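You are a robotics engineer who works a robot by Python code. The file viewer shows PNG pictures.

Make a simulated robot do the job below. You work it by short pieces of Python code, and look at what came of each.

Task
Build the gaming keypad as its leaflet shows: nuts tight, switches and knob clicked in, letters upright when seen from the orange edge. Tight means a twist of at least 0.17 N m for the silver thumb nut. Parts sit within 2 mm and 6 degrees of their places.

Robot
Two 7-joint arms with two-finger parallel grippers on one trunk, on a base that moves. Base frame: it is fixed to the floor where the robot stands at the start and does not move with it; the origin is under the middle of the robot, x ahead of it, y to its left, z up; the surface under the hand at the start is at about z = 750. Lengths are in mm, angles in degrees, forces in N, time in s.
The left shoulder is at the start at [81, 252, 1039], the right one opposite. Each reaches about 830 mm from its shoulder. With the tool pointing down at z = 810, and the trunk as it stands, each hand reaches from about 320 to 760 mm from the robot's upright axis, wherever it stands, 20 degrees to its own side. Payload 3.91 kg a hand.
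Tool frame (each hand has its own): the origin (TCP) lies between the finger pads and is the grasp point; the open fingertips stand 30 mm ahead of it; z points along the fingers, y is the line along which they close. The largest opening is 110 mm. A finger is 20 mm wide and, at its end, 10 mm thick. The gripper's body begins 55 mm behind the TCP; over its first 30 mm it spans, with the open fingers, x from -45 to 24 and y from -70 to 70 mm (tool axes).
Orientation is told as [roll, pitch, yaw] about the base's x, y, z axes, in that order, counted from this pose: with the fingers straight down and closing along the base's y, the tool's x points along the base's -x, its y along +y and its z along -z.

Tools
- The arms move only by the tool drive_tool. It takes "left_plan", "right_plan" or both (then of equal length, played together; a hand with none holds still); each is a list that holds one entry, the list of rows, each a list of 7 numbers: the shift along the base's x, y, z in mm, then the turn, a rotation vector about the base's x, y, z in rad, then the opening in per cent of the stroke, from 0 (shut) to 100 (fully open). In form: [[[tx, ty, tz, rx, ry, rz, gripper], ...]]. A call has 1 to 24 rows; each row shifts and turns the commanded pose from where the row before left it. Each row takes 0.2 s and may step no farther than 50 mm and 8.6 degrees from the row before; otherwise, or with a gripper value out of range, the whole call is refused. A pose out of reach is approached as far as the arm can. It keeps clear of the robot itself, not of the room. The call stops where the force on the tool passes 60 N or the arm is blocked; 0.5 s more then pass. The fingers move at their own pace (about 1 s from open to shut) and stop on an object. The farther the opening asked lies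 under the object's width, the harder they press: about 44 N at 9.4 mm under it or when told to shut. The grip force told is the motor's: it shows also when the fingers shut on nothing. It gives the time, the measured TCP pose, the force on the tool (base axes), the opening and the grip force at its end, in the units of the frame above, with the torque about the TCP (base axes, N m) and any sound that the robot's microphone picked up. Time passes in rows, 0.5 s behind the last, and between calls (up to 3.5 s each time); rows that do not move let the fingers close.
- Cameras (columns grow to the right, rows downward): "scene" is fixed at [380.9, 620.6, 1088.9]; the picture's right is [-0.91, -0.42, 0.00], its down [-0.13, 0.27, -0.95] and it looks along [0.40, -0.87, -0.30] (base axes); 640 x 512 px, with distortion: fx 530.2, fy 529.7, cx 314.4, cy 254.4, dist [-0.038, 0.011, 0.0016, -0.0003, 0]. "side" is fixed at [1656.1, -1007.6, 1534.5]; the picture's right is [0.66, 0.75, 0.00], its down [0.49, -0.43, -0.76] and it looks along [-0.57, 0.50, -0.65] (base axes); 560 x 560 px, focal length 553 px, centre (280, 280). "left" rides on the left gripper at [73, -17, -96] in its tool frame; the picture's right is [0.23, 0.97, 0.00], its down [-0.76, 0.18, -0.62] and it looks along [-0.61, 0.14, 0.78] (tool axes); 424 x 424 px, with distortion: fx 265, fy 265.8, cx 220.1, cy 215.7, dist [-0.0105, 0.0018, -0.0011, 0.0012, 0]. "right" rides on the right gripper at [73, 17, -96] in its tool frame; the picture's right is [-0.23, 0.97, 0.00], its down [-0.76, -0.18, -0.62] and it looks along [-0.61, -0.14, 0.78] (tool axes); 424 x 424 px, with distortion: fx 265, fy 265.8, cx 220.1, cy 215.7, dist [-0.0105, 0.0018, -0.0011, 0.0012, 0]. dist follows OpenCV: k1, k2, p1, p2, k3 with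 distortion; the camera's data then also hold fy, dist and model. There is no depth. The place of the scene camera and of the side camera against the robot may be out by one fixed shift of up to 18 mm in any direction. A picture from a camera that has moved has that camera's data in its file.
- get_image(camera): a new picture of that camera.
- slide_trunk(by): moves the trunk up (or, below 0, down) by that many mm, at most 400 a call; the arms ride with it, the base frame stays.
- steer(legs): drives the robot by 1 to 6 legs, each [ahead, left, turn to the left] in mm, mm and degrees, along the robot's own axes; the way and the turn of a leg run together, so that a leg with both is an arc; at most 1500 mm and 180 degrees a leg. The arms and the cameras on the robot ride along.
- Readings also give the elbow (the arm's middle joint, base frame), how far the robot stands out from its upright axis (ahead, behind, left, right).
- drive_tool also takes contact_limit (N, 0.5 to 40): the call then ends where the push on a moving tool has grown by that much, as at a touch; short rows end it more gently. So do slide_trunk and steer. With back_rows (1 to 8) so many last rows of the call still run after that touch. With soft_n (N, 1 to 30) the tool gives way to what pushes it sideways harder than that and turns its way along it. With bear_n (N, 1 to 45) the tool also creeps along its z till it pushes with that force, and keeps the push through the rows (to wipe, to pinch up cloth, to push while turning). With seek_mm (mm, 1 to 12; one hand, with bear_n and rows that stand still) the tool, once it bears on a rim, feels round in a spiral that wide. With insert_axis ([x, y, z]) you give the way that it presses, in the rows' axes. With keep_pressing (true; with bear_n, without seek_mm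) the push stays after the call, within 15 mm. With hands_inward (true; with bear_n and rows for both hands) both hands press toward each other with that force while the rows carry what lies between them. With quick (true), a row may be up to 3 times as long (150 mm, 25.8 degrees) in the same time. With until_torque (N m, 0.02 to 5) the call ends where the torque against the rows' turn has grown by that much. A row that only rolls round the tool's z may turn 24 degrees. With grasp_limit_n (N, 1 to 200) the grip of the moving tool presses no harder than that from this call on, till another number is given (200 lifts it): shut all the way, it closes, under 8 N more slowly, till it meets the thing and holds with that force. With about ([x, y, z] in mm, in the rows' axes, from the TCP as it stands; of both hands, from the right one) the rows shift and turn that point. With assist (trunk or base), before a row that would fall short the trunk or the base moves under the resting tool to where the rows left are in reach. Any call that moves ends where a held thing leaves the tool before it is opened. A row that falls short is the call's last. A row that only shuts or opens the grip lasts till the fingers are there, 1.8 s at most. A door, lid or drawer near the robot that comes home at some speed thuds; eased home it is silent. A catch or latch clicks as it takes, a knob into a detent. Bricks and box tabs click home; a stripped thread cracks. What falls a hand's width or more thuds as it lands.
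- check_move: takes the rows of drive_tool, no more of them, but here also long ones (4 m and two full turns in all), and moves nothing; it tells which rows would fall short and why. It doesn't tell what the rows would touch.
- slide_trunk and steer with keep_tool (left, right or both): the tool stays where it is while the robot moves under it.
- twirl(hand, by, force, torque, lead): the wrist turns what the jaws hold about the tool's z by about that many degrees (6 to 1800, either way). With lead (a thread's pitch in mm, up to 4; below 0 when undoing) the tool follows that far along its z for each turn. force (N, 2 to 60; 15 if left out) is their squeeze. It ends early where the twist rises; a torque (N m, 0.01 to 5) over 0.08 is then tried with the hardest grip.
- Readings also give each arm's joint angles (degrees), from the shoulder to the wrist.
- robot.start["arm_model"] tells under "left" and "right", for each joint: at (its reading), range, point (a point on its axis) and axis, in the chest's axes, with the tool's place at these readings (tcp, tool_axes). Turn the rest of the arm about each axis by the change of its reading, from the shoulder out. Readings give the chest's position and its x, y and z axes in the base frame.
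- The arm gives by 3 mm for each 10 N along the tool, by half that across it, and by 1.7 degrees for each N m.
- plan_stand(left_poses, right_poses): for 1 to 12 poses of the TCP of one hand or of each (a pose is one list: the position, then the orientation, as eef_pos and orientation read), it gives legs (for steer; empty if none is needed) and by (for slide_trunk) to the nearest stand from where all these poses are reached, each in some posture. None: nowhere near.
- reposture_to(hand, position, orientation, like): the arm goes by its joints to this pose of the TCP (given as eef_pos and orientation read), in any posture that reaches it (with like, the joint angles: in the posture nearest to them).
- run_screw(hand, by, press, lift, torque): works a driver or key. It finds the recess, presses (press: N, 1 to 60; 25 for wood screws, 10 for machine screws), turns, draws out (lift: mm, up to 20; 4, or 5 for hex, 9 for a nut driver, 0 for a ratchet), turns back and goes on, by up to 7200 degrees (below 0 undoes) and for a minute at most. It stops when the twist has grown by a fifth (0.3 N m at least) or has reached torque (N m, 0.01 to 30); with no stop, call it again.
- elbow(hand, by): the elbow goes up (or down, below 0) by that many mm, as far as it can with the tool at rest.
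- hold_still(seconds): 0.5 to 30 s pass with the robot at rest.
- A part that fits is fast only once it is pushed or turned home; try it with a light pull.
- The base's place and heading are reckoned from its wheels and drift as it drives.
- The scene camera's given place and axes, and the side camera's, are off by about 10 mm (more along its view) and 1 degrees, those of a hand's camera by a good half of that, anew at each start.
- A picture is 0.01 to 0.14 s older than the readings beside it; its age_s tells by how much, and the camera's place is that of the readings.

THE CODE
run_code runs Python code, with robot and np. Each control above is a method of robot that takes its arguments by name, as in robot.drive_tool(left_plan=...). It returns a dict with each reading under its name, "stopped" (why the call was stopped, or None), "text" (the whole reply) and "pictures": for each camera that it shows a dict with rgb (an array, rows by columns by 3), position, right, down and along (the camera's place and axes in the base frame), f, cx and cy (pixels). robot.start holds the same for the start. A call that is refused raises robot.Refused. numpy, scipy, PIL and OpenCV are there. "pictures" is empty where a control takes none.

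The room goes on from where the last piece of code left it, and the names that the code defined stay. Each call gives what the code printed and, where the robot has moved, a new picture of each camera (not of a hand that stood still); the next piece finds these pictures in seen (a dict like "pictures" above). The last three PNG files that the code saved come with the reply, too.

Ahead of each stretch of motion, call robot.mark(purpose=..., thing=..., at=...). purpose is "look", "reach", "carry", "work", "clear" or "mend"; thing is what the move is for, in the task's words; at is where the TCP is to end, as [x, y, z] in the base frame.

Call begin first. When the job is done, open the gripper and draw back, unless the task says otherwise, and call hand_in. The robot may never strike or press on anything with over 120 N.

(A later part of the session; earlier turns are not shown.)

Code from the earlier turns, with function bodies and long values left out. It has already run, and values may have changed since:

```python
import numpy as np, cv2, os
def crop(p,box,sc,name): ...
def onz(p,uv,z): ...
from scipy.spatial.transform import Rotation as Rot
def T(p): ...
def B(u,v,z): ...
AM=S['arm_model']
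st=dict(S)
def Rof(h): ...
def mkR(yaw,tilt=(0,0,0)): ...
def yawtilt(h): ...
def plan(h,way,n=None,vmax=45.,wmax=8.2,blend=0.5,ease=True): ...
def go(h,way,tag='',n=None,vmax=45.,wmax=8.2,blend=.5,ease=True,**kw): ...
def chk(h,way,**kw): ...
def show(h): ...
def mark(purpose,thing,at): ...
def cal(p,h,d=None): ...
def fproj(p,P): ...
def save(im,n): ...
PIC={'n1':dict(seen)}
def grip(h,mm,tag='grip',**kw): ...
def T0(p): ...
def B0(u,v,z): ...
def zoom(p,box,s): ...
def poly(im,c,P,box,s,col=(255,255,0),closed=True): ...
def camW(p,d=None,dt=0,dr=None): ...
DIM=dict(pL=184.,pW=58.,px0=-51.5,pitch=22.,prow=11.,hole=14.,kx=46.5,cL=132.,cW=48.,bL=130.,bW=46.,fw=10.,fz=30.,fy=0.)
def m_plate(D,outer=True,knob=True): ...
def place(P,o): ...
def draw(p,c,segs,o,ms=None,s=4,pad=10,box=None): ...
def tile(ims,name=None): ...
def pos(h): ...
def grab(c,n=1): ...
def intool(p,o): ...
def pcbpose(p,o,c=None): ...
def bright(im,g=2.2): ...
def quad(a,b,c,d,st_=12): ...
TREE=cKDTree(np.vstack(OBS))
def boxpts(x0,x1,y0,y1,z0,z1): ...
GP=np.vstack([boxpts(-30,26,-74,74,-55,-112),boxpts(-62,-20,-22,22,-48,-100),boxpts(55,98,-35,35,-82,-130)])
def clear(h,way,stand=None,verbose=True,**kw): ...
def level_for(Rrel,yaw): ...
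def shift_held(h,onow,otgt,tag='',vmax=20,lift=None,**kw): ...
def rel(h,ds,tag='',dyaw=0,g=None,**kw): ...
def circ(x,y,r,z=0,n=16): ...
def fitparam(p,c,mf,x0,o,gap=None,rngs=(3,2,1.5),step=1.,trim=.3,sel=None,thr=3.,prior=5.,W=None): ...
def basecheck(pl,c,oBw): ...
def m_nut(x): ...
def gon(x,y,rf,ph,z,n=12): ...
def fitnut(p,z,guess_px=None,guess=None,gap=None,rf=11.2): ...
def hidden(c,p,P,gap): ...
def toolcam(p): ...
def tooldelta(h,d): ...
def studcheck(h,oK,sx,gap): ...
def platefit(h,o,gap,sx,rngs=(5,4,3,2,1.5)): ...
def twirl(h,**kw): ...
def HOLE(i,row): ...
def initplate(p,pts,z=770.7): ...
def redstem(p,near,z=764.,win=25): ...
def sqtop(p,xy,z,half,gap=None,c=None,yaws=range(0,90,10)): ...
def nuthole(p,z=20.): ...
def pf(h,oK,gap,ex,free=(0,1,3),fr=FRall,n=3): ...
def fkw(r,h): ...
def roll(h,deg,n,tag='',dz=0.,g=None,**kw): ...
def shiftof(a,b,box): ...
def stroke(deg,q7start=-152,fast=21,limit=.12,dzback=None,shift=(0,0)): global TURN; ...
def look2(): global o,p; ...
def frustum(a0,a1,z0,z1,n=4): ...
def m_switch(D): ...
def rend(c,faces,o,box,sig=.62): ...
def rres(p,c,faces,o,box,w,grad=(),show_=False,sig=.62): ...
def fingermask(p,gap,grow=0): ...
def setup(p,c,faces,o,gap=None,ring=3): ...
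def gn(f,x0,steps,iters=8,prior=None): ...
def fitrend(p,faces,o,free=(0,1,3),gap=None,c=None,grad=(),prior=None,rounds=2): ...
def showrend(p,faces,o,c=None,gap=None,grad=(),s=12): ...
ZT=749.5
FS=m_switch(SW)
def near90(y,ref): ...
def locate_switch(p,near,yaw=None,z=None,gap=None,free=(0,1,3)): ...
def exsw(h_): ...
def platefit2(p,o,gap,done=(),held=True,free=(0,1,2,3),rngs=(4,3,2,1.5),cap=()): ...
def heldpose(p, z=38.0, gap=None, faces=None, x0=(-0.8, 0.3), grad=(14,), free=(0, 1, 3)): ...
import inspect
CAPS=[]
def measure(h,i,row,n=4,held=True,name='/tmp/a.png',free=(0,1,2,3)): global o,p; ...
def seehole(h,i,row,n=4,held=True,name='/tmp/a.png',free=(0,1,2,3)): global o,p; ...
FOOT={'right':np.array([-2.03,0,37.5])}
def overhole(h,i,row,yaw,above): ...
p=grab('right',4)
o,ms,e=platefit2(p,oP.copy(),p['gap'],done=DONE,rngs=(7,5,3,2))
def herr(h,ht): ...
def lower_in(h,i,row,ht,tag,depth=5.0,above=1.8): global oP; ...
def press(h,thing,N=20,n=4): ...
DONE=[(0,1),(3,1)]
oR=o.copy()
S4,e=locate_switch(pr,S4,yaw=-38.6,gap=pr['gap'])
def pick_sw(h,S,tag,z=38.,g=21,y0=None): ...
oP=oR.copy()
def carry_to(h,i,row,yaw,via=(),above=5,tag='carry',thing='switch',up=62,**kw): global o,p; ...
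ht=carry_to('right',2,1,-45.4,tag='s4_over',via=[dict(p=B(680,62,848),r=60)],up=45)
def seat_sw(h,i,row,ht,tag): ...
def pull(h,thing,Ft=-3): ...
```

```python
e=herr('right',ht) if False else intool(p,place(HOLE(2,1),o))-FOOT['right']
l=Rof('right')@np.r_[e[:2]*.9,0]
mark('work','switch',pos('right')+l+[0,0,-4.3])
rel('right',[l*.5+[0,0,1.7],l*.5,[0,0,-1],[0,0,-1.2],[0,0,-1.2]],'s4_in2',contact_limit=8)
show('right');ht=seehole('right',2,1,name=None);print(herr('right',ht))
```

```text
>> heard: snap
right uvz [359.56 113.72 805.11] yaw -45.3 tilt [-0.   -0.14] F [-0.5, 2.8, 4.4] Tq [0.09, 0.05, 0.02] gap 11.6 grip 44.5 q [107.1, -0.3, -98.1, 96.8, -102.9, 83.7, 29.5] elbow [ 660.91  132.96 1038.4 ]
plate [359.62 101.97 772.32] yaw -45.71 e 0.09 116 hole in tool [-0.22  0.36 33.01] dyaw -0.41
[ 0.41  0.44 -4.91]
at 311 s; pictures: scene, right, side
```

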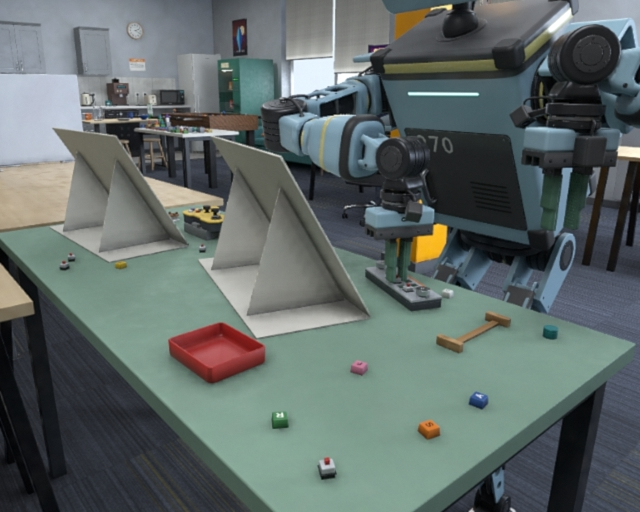

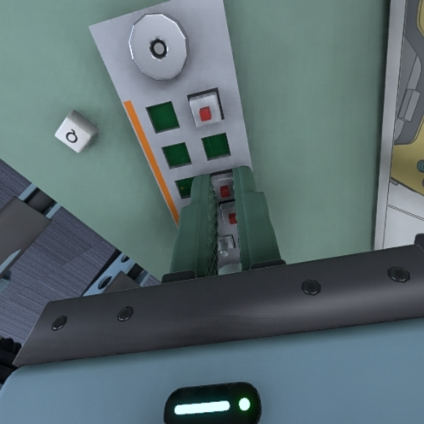

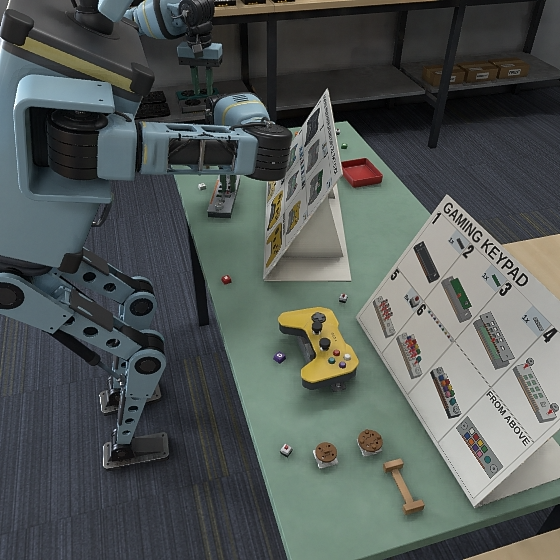

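```python
press('right','switch',N=14,n=3)
pull('right','switch')
ht=seehole('right',2,1,name=None);print(herr('right',ht))
# plan for s5
for k in ('s4_pre','s4_held','s3_pre'):
    print(k,fproj(camW(PIC[k]),B(819,260,ZT+8)))
ps=grab('side',4);PIC['side_s4']=ps
c=cal(ps,'side')
crop(ps,(310,270,380,330),12,'/tmp/a.png')
```

```text
right uvz [359. 114. 805.] yaw -45.3 tilt [0. 0.] F [0.8, 1.4, 14.6] Tq [0.01, -0.01, -0.01] gap 11.6 grip 44.6 q [106.9, -0.4, -98.1, 96.6, -103.0, 83.6, 29.3] elbow [ 660.34  134.46 1036.3 ]
up 7.0 right uvz [359.09 114.04 805.04] yaw -45.3 tilt [-0.14  0.  ] F [-1.0, 1.7, -3.3] Tq [0.04, 0.01, -0.01] gap 11.6 grip 43.8 q [107.0, -0.3, -98.1, 96.8, -102.9, 83.7, 29.4] elbow [ 667.79  129.95 1036.  ]
plate [359.45 101.44 772.36] yaw -45.77 e 0.07 112 hole in tool [-0.64  0.06 32.15] dyaw -0.47
[-0.02  0.14 -5.77]
s4_pre [[622.48  60.26]]
s4_held [[685.93  73.23]]
s3_pre [[163.98 359.67]]
at 313 s; pictures: scene, side, a.png
```

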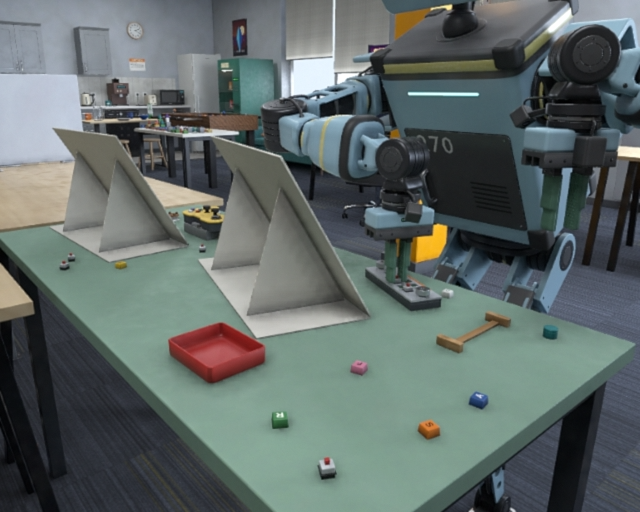

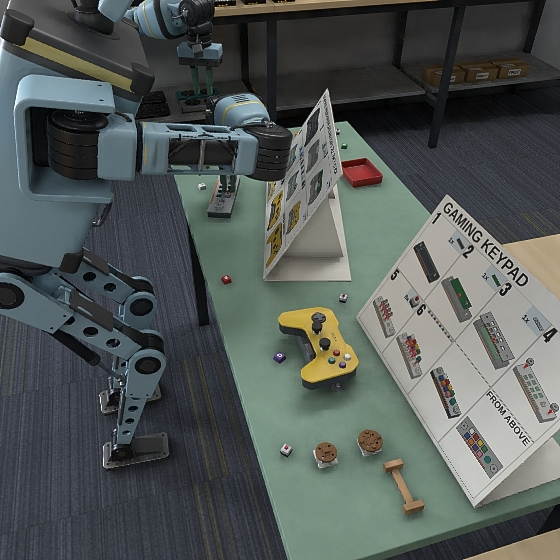

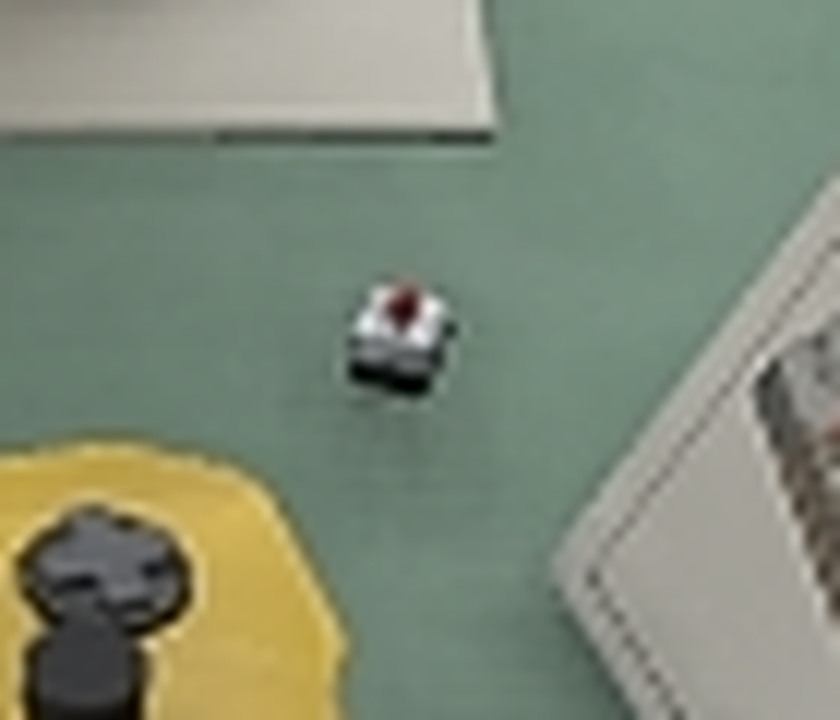

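```python
DONE=[(0,1),(3,1),(2,1)]
def yaw0(): 
    d=B0(100,0,0)-B0(0,0,0);return np.degrees(np.arctan2(d[1],d[0]))
def yawU():
    d=B(100,0,0)-B(0,0,0);return np.degrees(np.arctan2(d[1],d[0]))
print(yaw0(),yawU())
def side_sw(ps,c,uv):
    best=[]
    for y in range(0,90,15):
        s,e=fitrend(ps,FS,[*B0(*uv,ZT),y],c=c,rounds=2);best.append((e,s))
    best.sort(key=lambda x:x[0])
    for e,s in best[:3]:print(round(e,2),T0(s[:3]).round(1),'table yaw %.1f'%((s[3]-yaw0())%90),'world %.1f'%((s[3]-yaw0()+yawU())%90))
    return best[0][1]
q=onz(c,(343.5,295.2),ZT+16);print(T0(q))
s=side_sw(ps,c,T0(q)[:2])
save(showrend(ps,FS,s,c=c,s=20),'/tmp/a.png')
print(GP.min(0),GP.max(0)); print(TREE.data.min(0),TREE.data.max(0),len(TREE.data))
```

```text
-24.999999999999993 -24.55101587957645
[822.68 258.99 765.5 ]
7.35 [820.1 259.5 749.5] table yaw 55.9 world 31.4
7.36 [820.1 259.6 749.5] table yaw 55.7 world 31.1
7.36 [820.2 259.5 749.5] table yaw 56.0 world 31.5
[ -62.  -74. -130.] [ 98.  74. -48.]
[309. 100. 750.] [1295.  461. 1010.] 3481
at 313 s; pictures: a.png
```

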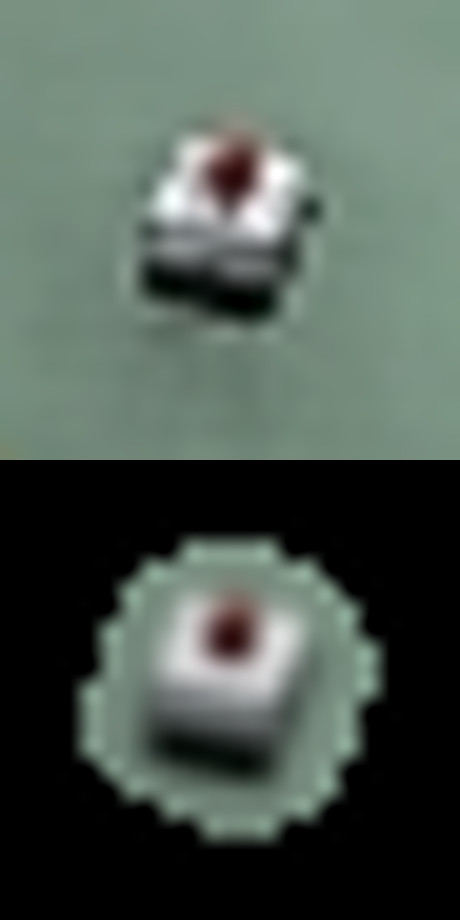

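```python
S5=np.r_[B(820.1,259.5,ZT),31.4]
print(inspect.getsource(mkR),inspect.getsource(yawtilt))
def lean(yaw,a,b=0):
    # a: tool top leans toward tool -x (away from camera) ; b: top leans toward tool +y
    R=mkR(yaw,[0,0,0]);dv=-R[:,0]*a+R[:,1]*b
    return np.cross([0,0,1],dv)
for yaw in(31.4,-58.6,-148.6):
  for a,b in((0,0),(8,0),(-8,0),(0,-5),(0,5)):
    t=lean(yaw,a,b);G=np.r_[S5[:2],ZT+38]
    w=[dict(d=[0,0,50],r=30),dict(p=B(680,60,870),r=100),dict(p=B(830,110,870),yaw=yaw,tilt=t,r=60),dict(p=G+[0,0,45],r=25),dict(p=G)]
    print(yaw,a,b,end=' ');clear('right',w)
```

```text
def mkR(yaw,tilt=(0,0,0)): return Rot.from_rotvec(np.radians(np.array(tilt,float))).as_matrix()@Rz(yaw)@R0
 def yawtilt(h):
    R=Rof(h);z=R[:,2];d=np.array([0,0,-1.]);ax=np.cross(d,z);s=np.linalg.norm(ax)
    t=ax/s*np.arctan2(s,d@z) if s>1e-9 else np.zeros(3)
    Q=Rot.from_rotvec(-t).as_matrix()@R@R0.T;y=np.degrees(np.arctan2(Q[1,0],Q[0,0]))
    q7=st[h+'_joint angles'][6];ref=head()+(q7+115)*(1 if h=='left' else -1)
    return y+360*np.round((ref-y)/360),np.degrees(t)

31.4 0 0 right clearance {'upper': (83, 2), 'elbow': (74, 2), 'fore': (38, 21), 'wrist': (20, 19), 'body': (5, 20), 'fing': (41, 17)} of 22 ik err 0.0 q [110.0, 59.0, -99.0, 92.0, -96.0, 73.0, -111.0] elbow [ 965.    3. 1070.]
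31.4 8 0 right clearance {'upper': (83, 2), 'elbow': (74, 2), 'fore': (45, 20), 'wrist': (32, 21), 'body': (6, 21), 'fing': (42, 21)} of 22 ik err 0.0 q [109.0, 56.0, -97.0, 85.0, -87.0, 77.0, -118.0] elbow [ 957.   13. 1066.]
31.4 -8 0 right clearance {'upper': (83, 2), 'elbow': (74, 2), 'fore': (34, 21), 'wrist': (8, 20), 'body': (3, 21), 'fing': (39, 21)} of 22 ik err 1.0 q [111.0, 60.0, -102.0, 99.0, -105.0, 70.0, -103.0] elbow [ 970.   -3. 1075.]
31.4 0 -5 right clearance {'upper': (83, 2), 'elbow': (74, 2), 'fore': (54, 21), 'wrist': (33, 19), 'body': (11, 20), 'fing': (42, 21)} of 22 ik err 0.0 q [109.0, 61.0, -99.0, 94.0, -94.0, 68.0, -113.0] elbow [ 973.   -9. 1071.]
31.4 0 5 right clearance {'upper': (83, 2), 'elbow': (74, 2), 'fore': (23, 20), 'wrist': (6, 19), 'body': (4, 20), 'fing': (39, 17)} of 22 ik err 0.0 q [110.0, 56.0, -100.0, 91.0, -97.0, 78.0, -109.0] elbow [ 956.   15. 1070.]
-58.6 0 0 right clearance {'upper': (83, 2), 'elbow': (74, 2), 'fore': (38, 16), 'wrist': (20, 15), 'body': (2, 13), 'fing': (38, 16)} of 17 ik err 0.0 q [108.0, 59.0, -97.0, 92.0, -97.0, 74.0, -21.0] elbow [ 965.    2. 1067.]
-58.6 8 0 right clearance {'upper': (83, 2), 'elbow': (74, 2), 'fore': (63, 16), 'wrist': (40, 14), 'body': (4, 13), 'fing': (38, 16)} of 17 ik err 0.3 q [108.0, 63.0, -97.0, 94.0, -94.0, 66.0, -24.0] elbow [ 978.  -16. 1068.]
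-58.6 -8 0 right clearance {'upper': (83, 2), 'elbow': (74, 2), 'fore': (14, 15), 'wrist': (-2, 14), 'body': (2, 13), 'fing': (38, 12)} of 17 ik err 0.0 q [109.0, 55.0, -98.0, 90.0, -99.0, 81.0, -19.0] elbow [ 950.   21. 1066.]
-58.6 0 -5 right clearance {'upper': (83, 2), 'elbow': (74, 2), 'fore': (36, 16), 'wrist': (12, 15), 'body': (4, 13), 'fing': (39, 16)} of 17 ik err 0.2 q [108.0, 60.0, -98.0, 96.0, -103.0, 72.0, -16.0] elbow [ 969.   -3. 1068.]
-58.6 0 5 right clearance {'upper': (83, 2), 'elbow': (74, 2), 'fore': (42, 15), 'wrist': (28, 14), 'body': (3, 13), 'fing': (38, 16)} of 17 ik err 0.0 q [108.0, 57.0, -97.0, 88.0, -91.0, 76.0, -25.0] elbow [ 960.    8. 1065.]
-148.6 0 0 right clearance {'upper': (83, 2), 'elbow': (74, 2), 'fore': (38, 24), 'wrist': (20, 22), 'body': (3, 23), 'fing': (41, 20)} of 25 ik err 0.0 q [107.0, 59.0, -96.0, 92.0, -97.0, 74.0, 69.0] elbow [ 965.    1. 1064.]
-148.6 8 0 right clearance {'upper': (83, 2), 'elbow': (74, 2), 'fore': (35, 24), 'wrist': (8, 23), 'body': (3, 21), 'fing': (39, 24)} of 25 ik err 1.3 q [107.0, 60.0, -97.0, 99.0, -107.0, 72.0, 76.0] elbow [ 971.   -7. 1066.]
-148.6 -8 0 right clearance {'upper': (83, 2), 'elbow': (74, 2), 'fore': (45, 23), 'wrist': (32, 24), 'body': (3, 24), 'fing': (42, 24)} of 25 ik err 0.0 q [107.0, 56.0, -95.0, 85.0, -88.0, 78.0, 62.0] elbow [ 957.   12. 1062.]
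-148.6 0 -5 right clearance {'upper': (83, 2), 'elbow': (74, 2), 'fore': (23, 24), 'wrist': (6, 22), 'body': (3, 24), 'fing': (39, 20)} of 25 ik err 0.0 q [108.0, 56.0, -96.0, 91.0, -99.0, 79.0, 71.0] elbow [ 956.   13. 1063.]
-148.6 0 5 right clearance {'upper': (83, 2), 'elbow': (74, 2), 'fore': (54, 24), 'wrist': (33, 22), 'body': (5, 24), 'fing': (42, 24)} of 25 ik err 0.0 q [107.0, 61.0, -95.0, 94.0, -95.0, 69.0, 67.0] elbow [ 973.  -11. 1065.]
at 313 s; pictures: none, as the robot has not moved
```

```python
G=np.r_[S5[:2],ZT+38]
for yaw,a,b in((31.4,0,0),(31.4,8,0),(31.4,8,-4),(-58.6,8,0),(121.4,-8,0)):
    R=mkR(yaw,lean(yaw,a,b));Pw=T(GP@R.T+G);d,i=TREE.query(Pw)
    nc=TREE.data[i]
    ctrl=(nc[:,0]>875)&(nc[:,1]<220)
    for nm,m in(('ctrl',ctrl),('L1',nc[:,0]<790),('L2',(nc[:,0]>860)&~ctrl)):
        if m.any():
            k=np.where(m)[0][d[m].argmin()];print(yaw,a,b,nm,round(d[k]),'tool',GP[k],'at',Pw[k].round(),'obs',nc[k].round())
sc_=grab('scene',4);PIC['scene_s4']=sc_
tile([zoom(ps,(260,280,380,400),6),zoom(sc_,(160,180,250,270),8)],'/tmp/a.png')
```

```text
31.4 0 0 ctrl 28 tool [  7.33 -74.   -55.  ] at [877. 212. 842.] obs [880. 215. 815.]
31.4 0 0 L1 5 tool [  98.   35. -114.] at [736. 198. 902.] obs [733. 202. 900.]
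31.4 0 0 L2 14 tool [-62.  -13.2 -48. ] at [866. 303. 836.] obs [873. 315. 833.]
31.4 8 0 ctrl 28 tool [  7.33 -74.   -55.  ] at [882. 218. 843.] obs [880. 215. 815.]
31.4 8 0 L1 10 tool [  98.   35. -130.] at [747. 214. 930.] obs [738. 218. 930.]
31.4 8 0 L2 6 tool [-62.  -13.2 -48. ] at [869. 309. 826.] obs [874. 309. 823.]
31.4 8 -4 ctrl 23 tool [  7.33 -74.   -55.  ] at [884. 216. 838.] obs [880. 215. 815.]
31.4 8 -4 L1 18 tool [  98.   35. -114.] at [753. 207. 916.] obs [736. 213. 920.]
31.4 8 -4 L2 4 tool [-62.  -13.2 -48. ] at [872. 307. 825.] obs [874. 309. 823.]
-58.6 8 0 ctrl 13 tool [-62.   -4.4 -48. ] at [874. 218. 826.] obs [880. 215. 815.]
-58.6 8 0 L1 37 tool [  26.  -74. -112.] at [770. 204. 902.] obs [735. 207. 910.]
-58.6 8 0 L2 9 tool [-11.33  74.   -55.  ] at [877. 310. 840.] obs [873. 315. 833.]
121.4 -8 0 ctrl 40 tool [ 98.  -7. -82.] at [914. 205. 855.] obs [914. 204. 815.]
121.4 -8 0 L1 33 tool [ -30.   74. -112.] at [767. 206. 903.] obs [735. 207. 910.]
121.4 -8 0 L2 8 tool [  7.33 -74.   -55.  ] at [874. 312. 841.] obs [873. 315. 833.]
at 313 s; pictures: a.png
```

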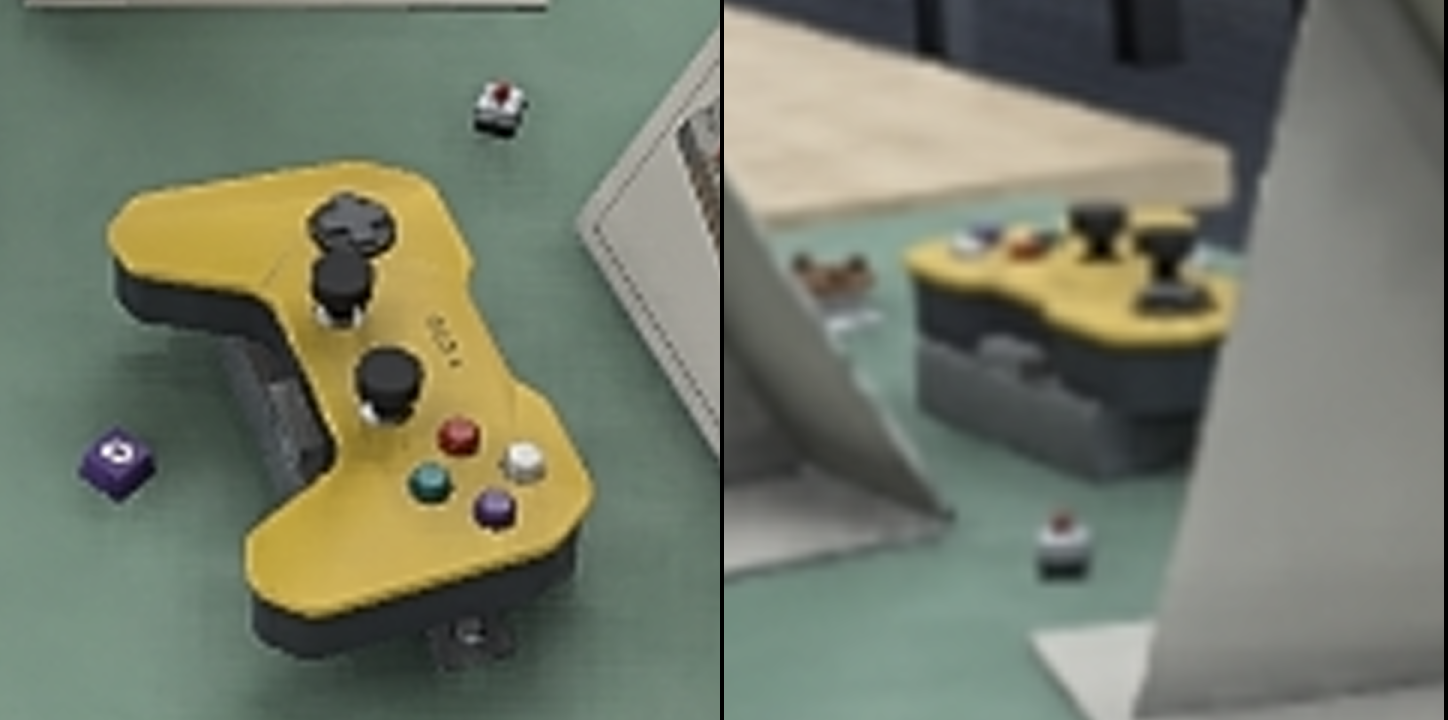

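```python
cs=cal(sc_,'scene')
def W2F(P): 
    t=np.atleast_2d(T(P));return np.array([B0(*x) for x in t])
def boxedges(x0,x1,y0,y1,z0,z1):
    V=np.array([(x,y,z) for x in(x0,x1) for y in(y0,y1) for z in(z0,z1)],float)
    return [(V[i],V[j]) for i in range(8) for j in range(i) if (np.abs(V[i]-V[j])>0).sum()==1]
ims=[]
for h,box in(('right',(340,130,480,290)),('left',(500,40,640,240))):
    im=zoom(sc_,box,5);raw=im.copy()
    for bx,col in(((-45,24,-70,70,-85,-55),(255,255,0)),((58,88,(17 if h=='right' else -17)-20,(17 if h=='right' else -17)+20,-118,-88),(255,0,0))):
        for a,b in boxedges(*bx): poly(im,cs,W2F(np.linspace(a,b,4)@Rof(h).T+pos(h)),box,5,col,False)
    ims+=[im]
tile(ims,'/tmp/a.png')
print(AM['right']['range'])
```

```text
[[-66.0, 170.0], [-23.0, 147.0], [-147.0, 147.0], [2.0, 144.0], [-164.0, 164.0], [-115.0, 115.0], [-172.0, 172.0]]
at 313 s; pictures: a.png
```

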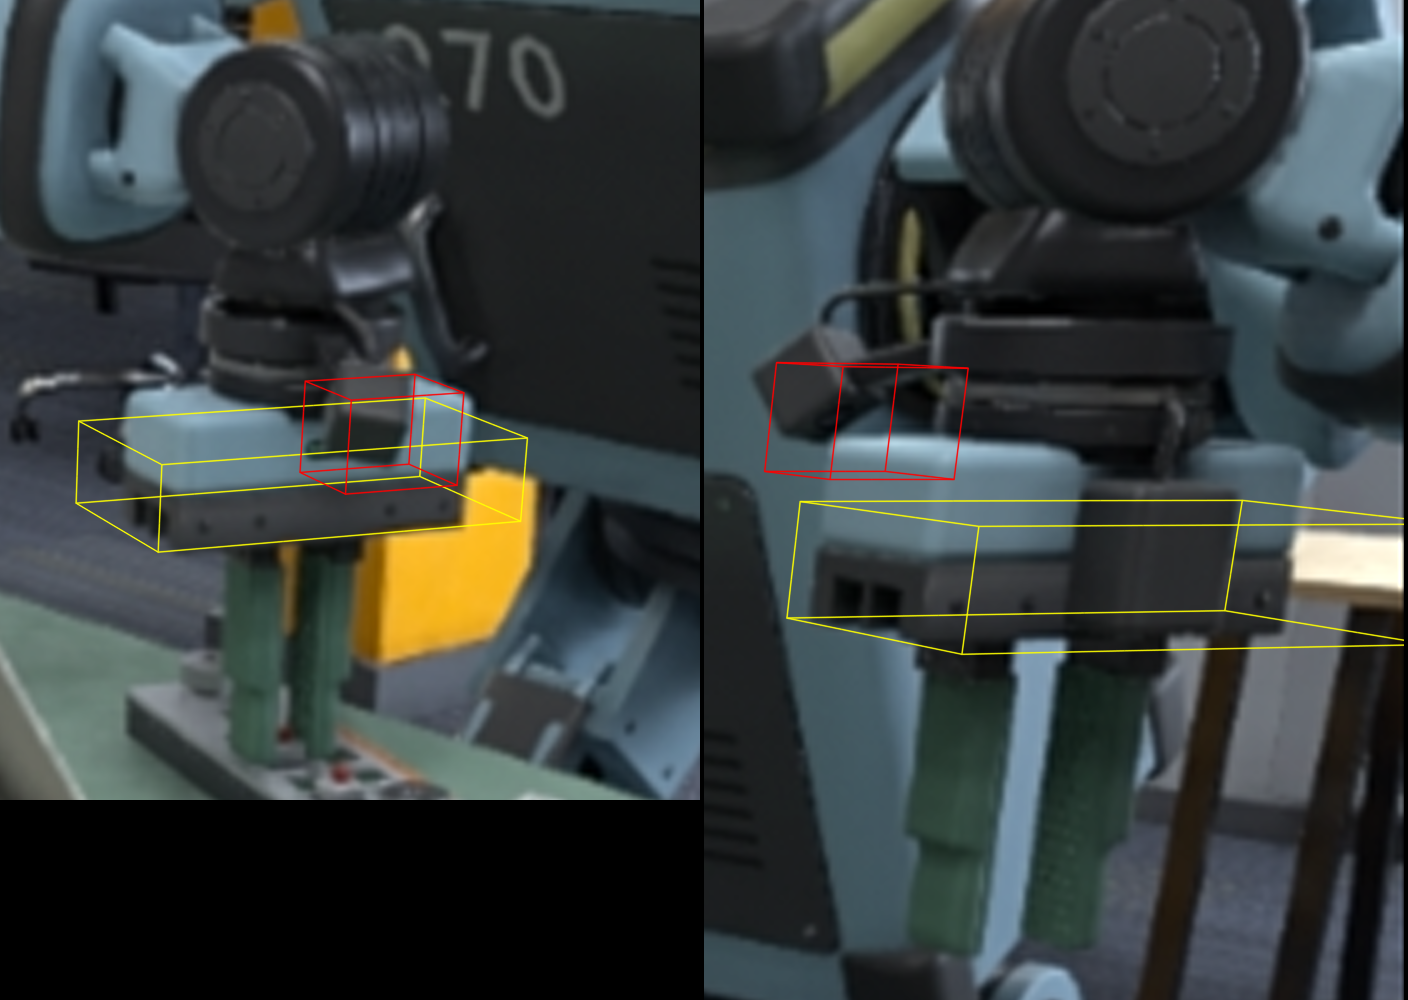

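```python
GP0=GP.copy()
def realGP(h):
    s=1 if h=='right' else -1
    return np.vstack([boxpts(-26,26,-63,63,-98,-53),boxpts(-47,-20,-25,25,-90,-53),boxpts(55,95,s*17-17,s*17+17,-126,-90),boxpts(-39,39,-39,39,-135,-98)])
GP=realGP('right')
for yaw,a,b in((31.4,0,0),(31.4,6,0),(31.4,10,0),(31.4,0,-4),(31.4,6,-4),(-58.6,8,0),(-148.6,-8,0),(-238.6,-8,0)):
    R=mkR(yaw,lean(yaw,a,b));out=[]
    for dz in(0,28):
      Pw=T(GP@R.T+G+[0,0,dz]);d,i=TREE.query(Pw);nc=TREE.data[i];ctrl=(nc[:,0]>875)&(nc[:,1]<220)
      for nm,m in(('ctrl',ctrl),('L1',nc[:,0]<790),('L2',(nc[:,0]>860)&~ctrl)):
        if m.any(): out.append((nm,round(d[m].min())))
    print(yaw,a,b,out)
    t=lean(yaw,a,b)
    w=[dict(d=[0,0,50],r=30),dict(p=B(700,55,870),r=100),dict(p=B(845,130,865),yaw=yaw,tilt=t,r=60),dict(p=G+[0,0,45],r=25),dict(p=G)]
    clear('right',w)
```

```text
31.4 0 0 [('ctrl', 28), ('L1', 6), ('L2', 30), ('ctrl', 55), ('L1', 8), ('L2', 41)]
right clearance {'upper': (83, 2), 'elbow': (74, 2), 'fore': (38, 21), 'wrist': (20, 20), 'body': (6, 21), 'fing': (31, 17)} of 22 ik err 1.7 q [110.0, 58.0, -100.0, 92.0, -96.0, 73.0, -111.0] elbow [ 965.    4. 1072.]
31.4 6 0 [('ctrl', 29), ('L1', 11), ('L2', 22), ('ctrl', 55), ('L1', 11), ('L2', 34)]
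right clearance {'upper': (83, 2), 'elbow': (74, 2), 'fore': (43, 20), 'wrist': (30, 19), 'body': (11, 21), 'fing': (33, 17)} of 22 ik err 0.8 q [109.0, 57.0, -98.0, 87.0, -89.0, 76.0, -116.0] elbow [ 959.   10. 1068.]
31.4 10 0 [('ctrl', 29), ('L1', 14), ('L2', 18), ('ctrl', 56), ('L1', 12), ('L2', 30)]
right clearance {'upper': (83, 2), 'elbow': (74, 2), 'fore': (47, 20), 'wrist': (28, 21), 'body': (13, 20), 'fing': (34, 17)} of 22 ik err 0.1 q [108.0, 56.0, -97.0, 84.0, -85.0, 78.0, -119.0] elbow [ 955.   15. 1065.]
31.4 0 -4 [('ctrl', 23), ('L1', 13), ('L2', 29), ('ctrl', 50), ('L1', 14), ('L2', 41)]
right clearance {'upper': (83, 2), 'elbow': (74, 2), 'fore': (50, 21), 'wrist': (31, 20), 'body': (13, 20), 'fing': (33, 17)} of 22 ik err 2.1 q [110.0, 60.0, -100.0, 94.0, -94.0, 69.0, -112.0] elbow [ 971.   -6. 1073.]
31.4 6 -4 [('ctrl', 23), ('L1', 18), ('L2', 22), ('ctrl', 50), ('L1', 16), ('L2', 34)]
right clearance {'upper': (83, 2), 'elbow': (74, 2), 'fore': (55, 21), 'wrist': (36, 21), 'body': (17, 20), 'fing': (34, 17)} of 22 ik err 1.2 q [109.0, 59.0, -98.0, 88.0, -88.0, 72.0, -118.0] elbow [ 966.    1. 1069.]
-58.6 8 0 [('ctrl', 28), ('L1', 45), ('L2', 14), ('ctrl', 51), ('L1', 39), ('L2', 27)]
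right clearance {'upper': (83, 2), 'elbow': (74, 2), 'fore': (63, 17), 'wrist': (41, 15), 'body': (14, 17), 'fing': (34, 13)} of 18 ik err 2.4 q [109.0, 62.0, -99.0, 94.0, -93.0, 65.0, -24.0] elbow [ 978.  -16. 1071.]
-148.6 -8 0 [('ctrl', 29), ('L1', 56), ('L2', 2), ('ctrl', 55), ('L1', 44), ('L2', 6)]
right clearance {'upper': (83, 2), 'elbow': (74, 2), 'fore': (45, 23), 'wrist': (32, 24), 'body': (2, 24), 'fing': (33, 20)} of 25 ik err 0.6 q [108.0, 56.0, -96.0, 85.0, -88.0, 77.0, 62.0] elbow [ 957.   12. 1064.]
-238.6 -8 0 [('ctrl', 48), ('L1', 45), ('L2', 14), ('ctrl', 65), ('L1', 39), ('L2', 27)]
right clearance {'upper': (83, 2), 'elbow': (74, 2), 'fore': (63, 34), 'wrist': (41, 32), 'body': (14, 34), 'fing': (35, 30)} of 35 ik err 2.4 q [108.0, 62.0, -98.0, 94.0, -93.0, 65.0, 156.0] elbow [ 978.  -16. 1070.]
at 313 s; pictures: none, as the robot has not moved
```

```python
t5=lean(-58.6,4.5,0)
R5=mkR(-58.6,t5);G5=np.r_[S5[:2],ZT]-R5@[0,0,38.8]
print(T(G5))
def clrows(h,way,skip=0):
    rows=plan(h,way,vmax=20);P=pos(h);R=Rof(h);out=[]
    for rw in rows:
        P=P+rw[:3];R=Rot.from_rotvec(rw[3:6]).as_matrix()@R;g=rw[6]*1.1/2
        b=TREE.query(T(GP@R.T+P))[0].min();f=TREE.query(T(np.vstack([boxpts(-10,10,-g-11,g+11,0,30),boxpts(-10,10,-g-16,g+16,-55,0)])@R.T+P))[0].min()
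        out.append((*T(P).round().astype(int).tolist(),round(b),round(f)))
    return out
for via in [((790,70,860),(848,170,850)),((800,70,870),(850,190,860)),((790,60,860),(840,160,850))]:
    w=[dict(d=[0,0,45],r=30),dict(p=B(*via[0]),r=120,yaw=-58.6,tilt=t5),dict(p=B(*via[1]),r=50),dict(p=G5+[0,0,30])]
    clear('right',w);print(clrows('right',w)[18:]);print(chk('right',w)[:200])
```

```text
[822.62 257.8  788.18]
right clearance {'upper': (81, 2), 'elbow': (72, 2), 'fore': (57, 16), 'wrist': (34, 16), 'body': (27, 13), 'fing': (28, 13)} of 17 ik err 0.0 q [111.0, 63.0, -96.0, 96.0, -94.0, 73.0, -22.0] elbow [ 978.  -15. 1079.]
[(687, 80, 857, 61, 64), (707, 78, 858, 58, 61), (727, 76, 858, 60, 61), (746, 75, 859, 68, 67), (766, 78, 859, 72, 74), (785, 85, 858, 62, 82), (800, 97, 857, 52, 68), (813, 112, 856, 43, 55), (824, 128, 854, 38, 45), (832, 146, 852, 34, 36), (838, 165, 848, 28, 30), (840, 184, 844, 27, 28), (838, 203, 838, 24, 29), (833, 221, 832, 32, 35), (828, 239, 825, 42, 47), (824, 251, 820, 33, 48), (823, 258, 818, 28, 46)]
every row is in reach
right clearance {'upper': (82, 2), 'elbow': (73, 2), 'fore': (57, 16), 'wrist': (34, 16), 'body': (28, 13), 'fing': (29, 13)} of 17 ik err 0.0 q [110.0, 63.0, -95.0, 96.0, -94.0, 73.0, -22.0] elbow [ 978.  -15. 1078.]
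[(681, 82, 864, 64, 68), (700, 80, 865, 62, 66), (719, 78, 866, 61, 64), (739, 76, 867, 67, 67), (758, 77, 868, 76, 74), (777, 81, 868, 72, 82), (794, 90, 868, 62, 77), (809, 103, 867, 53, 63), (819, 119, 866, 44, 52), (828, 136, 864, 38, 44), (835, 154, 863, 34, 37), (841, 173, 860, 29, 31), (842, 191, 855, 27, 27), (841, 209, 847, 26, 27), (836, 226, 838, 34, 35), (829, 241, 828, 42, 48), (825, 252, 822, 32, 47), (823, 258, 818, 28, 46)]
every row is in reach
right clearance {'upper': (81, 2), 'elbow': (72, 2), 'fore': (57, 16), 'wrist': (34, 16), 'body': (22, 13), 'fing': (34, 13)} of 17 ik err 2.1 q [111.0, 63.0, -97.0, 96.0, -93.0, 73.0, -22.0] elbow [ 978.  -14. 1080.]
[(689, 73, 858, 66, 70), (709, 70, 858, 64, 68), (729, 68, 859, 68, 69), (749, 66, 859, 76, 75), (769, 69, 859, 79, 82), (787, 77, 858, 69, 84), (802, 90, 857, 57, 67), (813, 106, 855, 47, 55), (822, 124, 853, 38, 47), (828, 143, 851, 33, 40), (833, 162, 847, 25, 35), (834, 181, 842, 21, 34), (833, 201, 837, 20, 34), (829, 219, 831, 30, 38), (826, 238, 825, 40, 48), (824, 251, 820, 33, 48), (823, 258, 818, 28, 46)]
every row is in reach
at 313 s; pictures: scene, side
```

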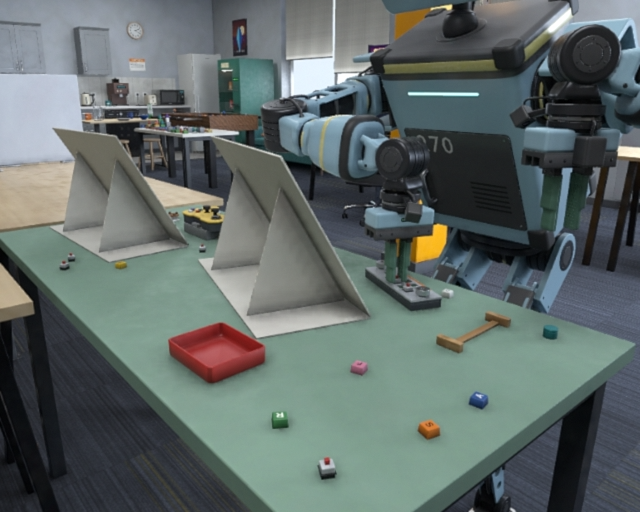

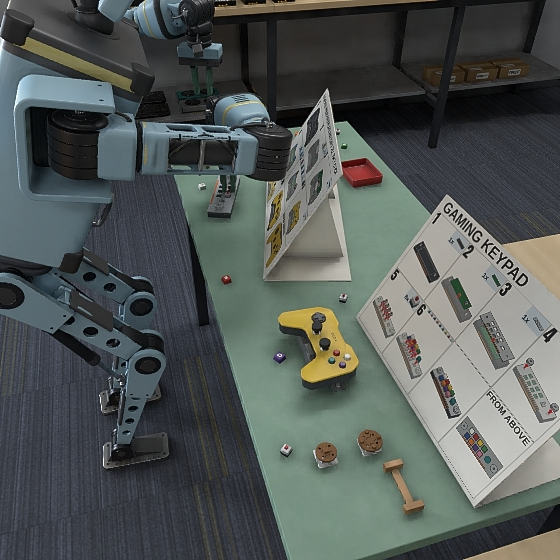

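```python
mark('clear','switch',pos('right')+[0,0,45])
grip('right',21)
w=[dict(d=[0,0,45],r=30),dict(p=B(795,68,870),r=110,yaw=-58.6,tilt=t5,g=22),dict(p=B(833,148,863))]
mark('reach','switch',G5)
go('right',w,'s5_mouth');show('right')
pr=grab('right',4);PIC['s5_mouth']=pr
c=camW(pr);im=zoom(pr,(0,0,424,424),2)
poly(im,c,np.array([B(710,118,750),B(730,190,880),B(750,263,1010)]),(0,0,424,424),2,(255,0,0),False)
poly(im,c,np.array([B(309,237,750),B(710,118,750),B(765,300,750)]),(0,0,424,424),2,(255,255,0),False)
save(im,'/tmp/a.png')
```

```text
right uvz [834.04 147.04 865.04] yaw -58.7 tilt [3.73 2.15] F [0.0, 0.6, -0.5] Tq [0.0, 0.01, 0.0] gap 21.0 grip 0.1 q [109.4, 81.0, -90.4, 120.9, -95.3, 78.2, -15.5] elbow [1019.13 -113.81 1097.4 ]
code21:11: RuntimeWarning: invalid value encountered in cast
  q=zpt(fproj(c,P),np.array(box),s);cv2.polylines(im,[np.round(q*16).astype(np.int32)],closed,col,1,cv2.LINE_AA,4)
at 317 s; pictures: scene, right, side, a.png
```

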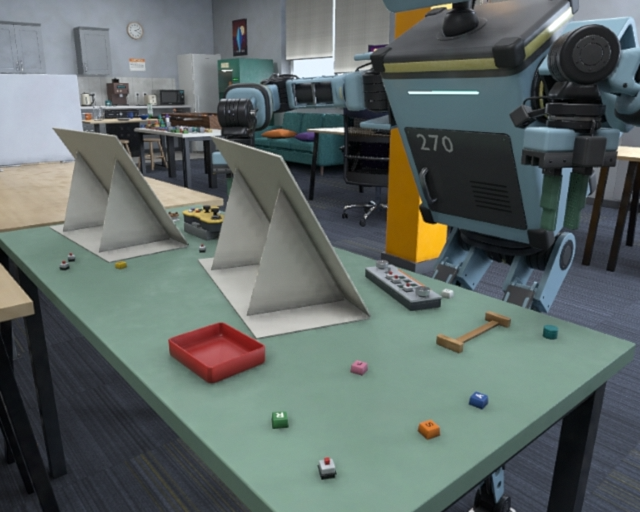

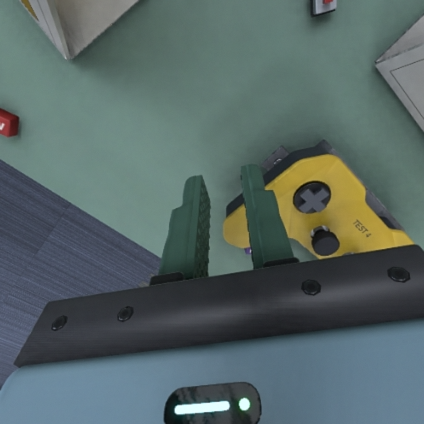

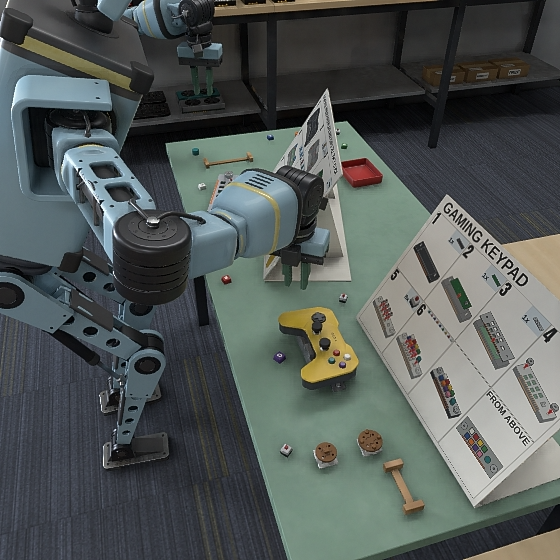

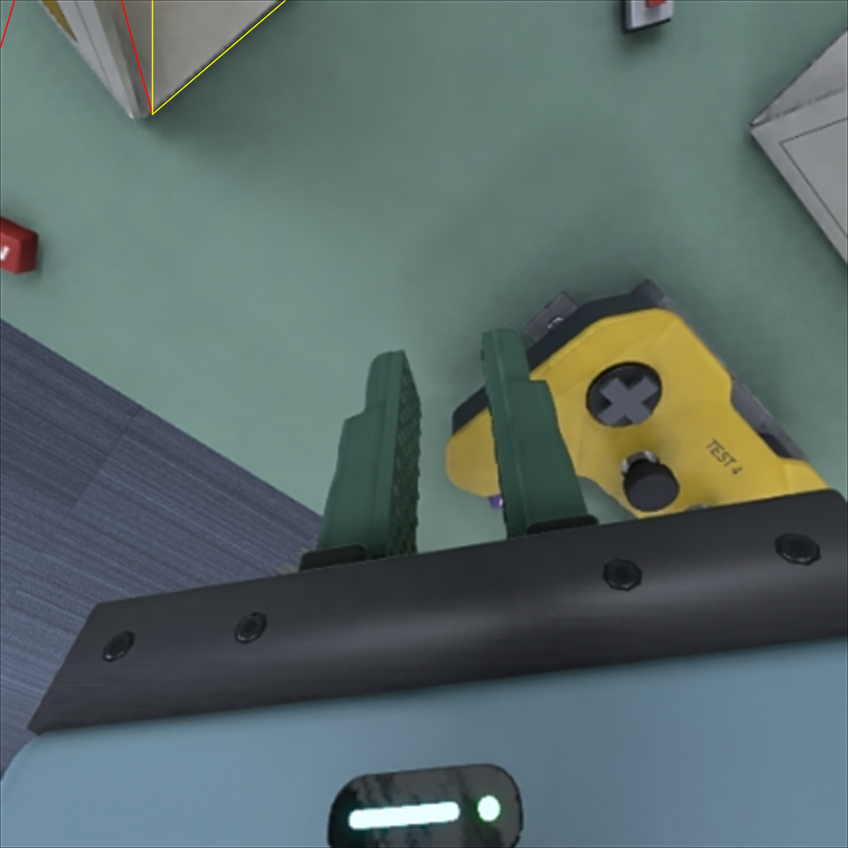

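```python
print('L2 corner',T(onz(c,(376,63),ZT+2)),'s5',T(onz(c,(323.5,14.5),ZT+6)))
assert abs(T(onz(c,(376,63),ZT+2))[0]-870)<8
w=[dict(p=B(846,200,856),r=40),dict(p=G5+[0,0,30],yaw=-58.6,tilt=t5)]
clear('right',w)
go('right',w,'s5_pre',vmax=18);show('right')
pr=grab('right',4);PIC['s5_pre']=pr
S5,e=locate_switch(pr,S5,yaw=-58.6,gap=pr['gap']);print(T(S5[:3]),S5[3],e,intool(pr,S5))
tile([showrend(pr,FS,S5,gap=pr['gap'],grad=(14,)),cv2.resize(pr['rgb'],None,fx=2,fy=2)],'/tmp/a.png')
```

```text
L2 corner [876.14 264.17 751.5 ] s5 [823.48 254.21 755.5 ]
right clearance {'upper': (228, 3), 'elbow': (219, 3), 'fore': (57, 3), 'wrist': (34, 3), 'body': (25, 1), 'fing': (23, 1)} of 4 ik err 0.0 q [107.0, 63.0, -91.0, 95.0, -95.0, 74.0, -23.0] elbow [ 976.  -17. 1072.]
right uvz [820.9  257.64 818.04] yaw -58.6 tilt [3.77 2.07] F [0.2, -0.7, 0.3] Tq [0.01, 0.01, 0.02] gap 21.0 grip 0.1 q [110.1, 62.4, -95.2, 96.0, -94.2, 73.2, -21.6] elbow [ 972.98   -9.89 1077.5 ]
[816.76 257.71 749.5 ] -58.41868415180466 5.332439228586255 [-1.73 -2.34 68.9 ]
at 319 s; pictures: scene, right, side, a.png
```

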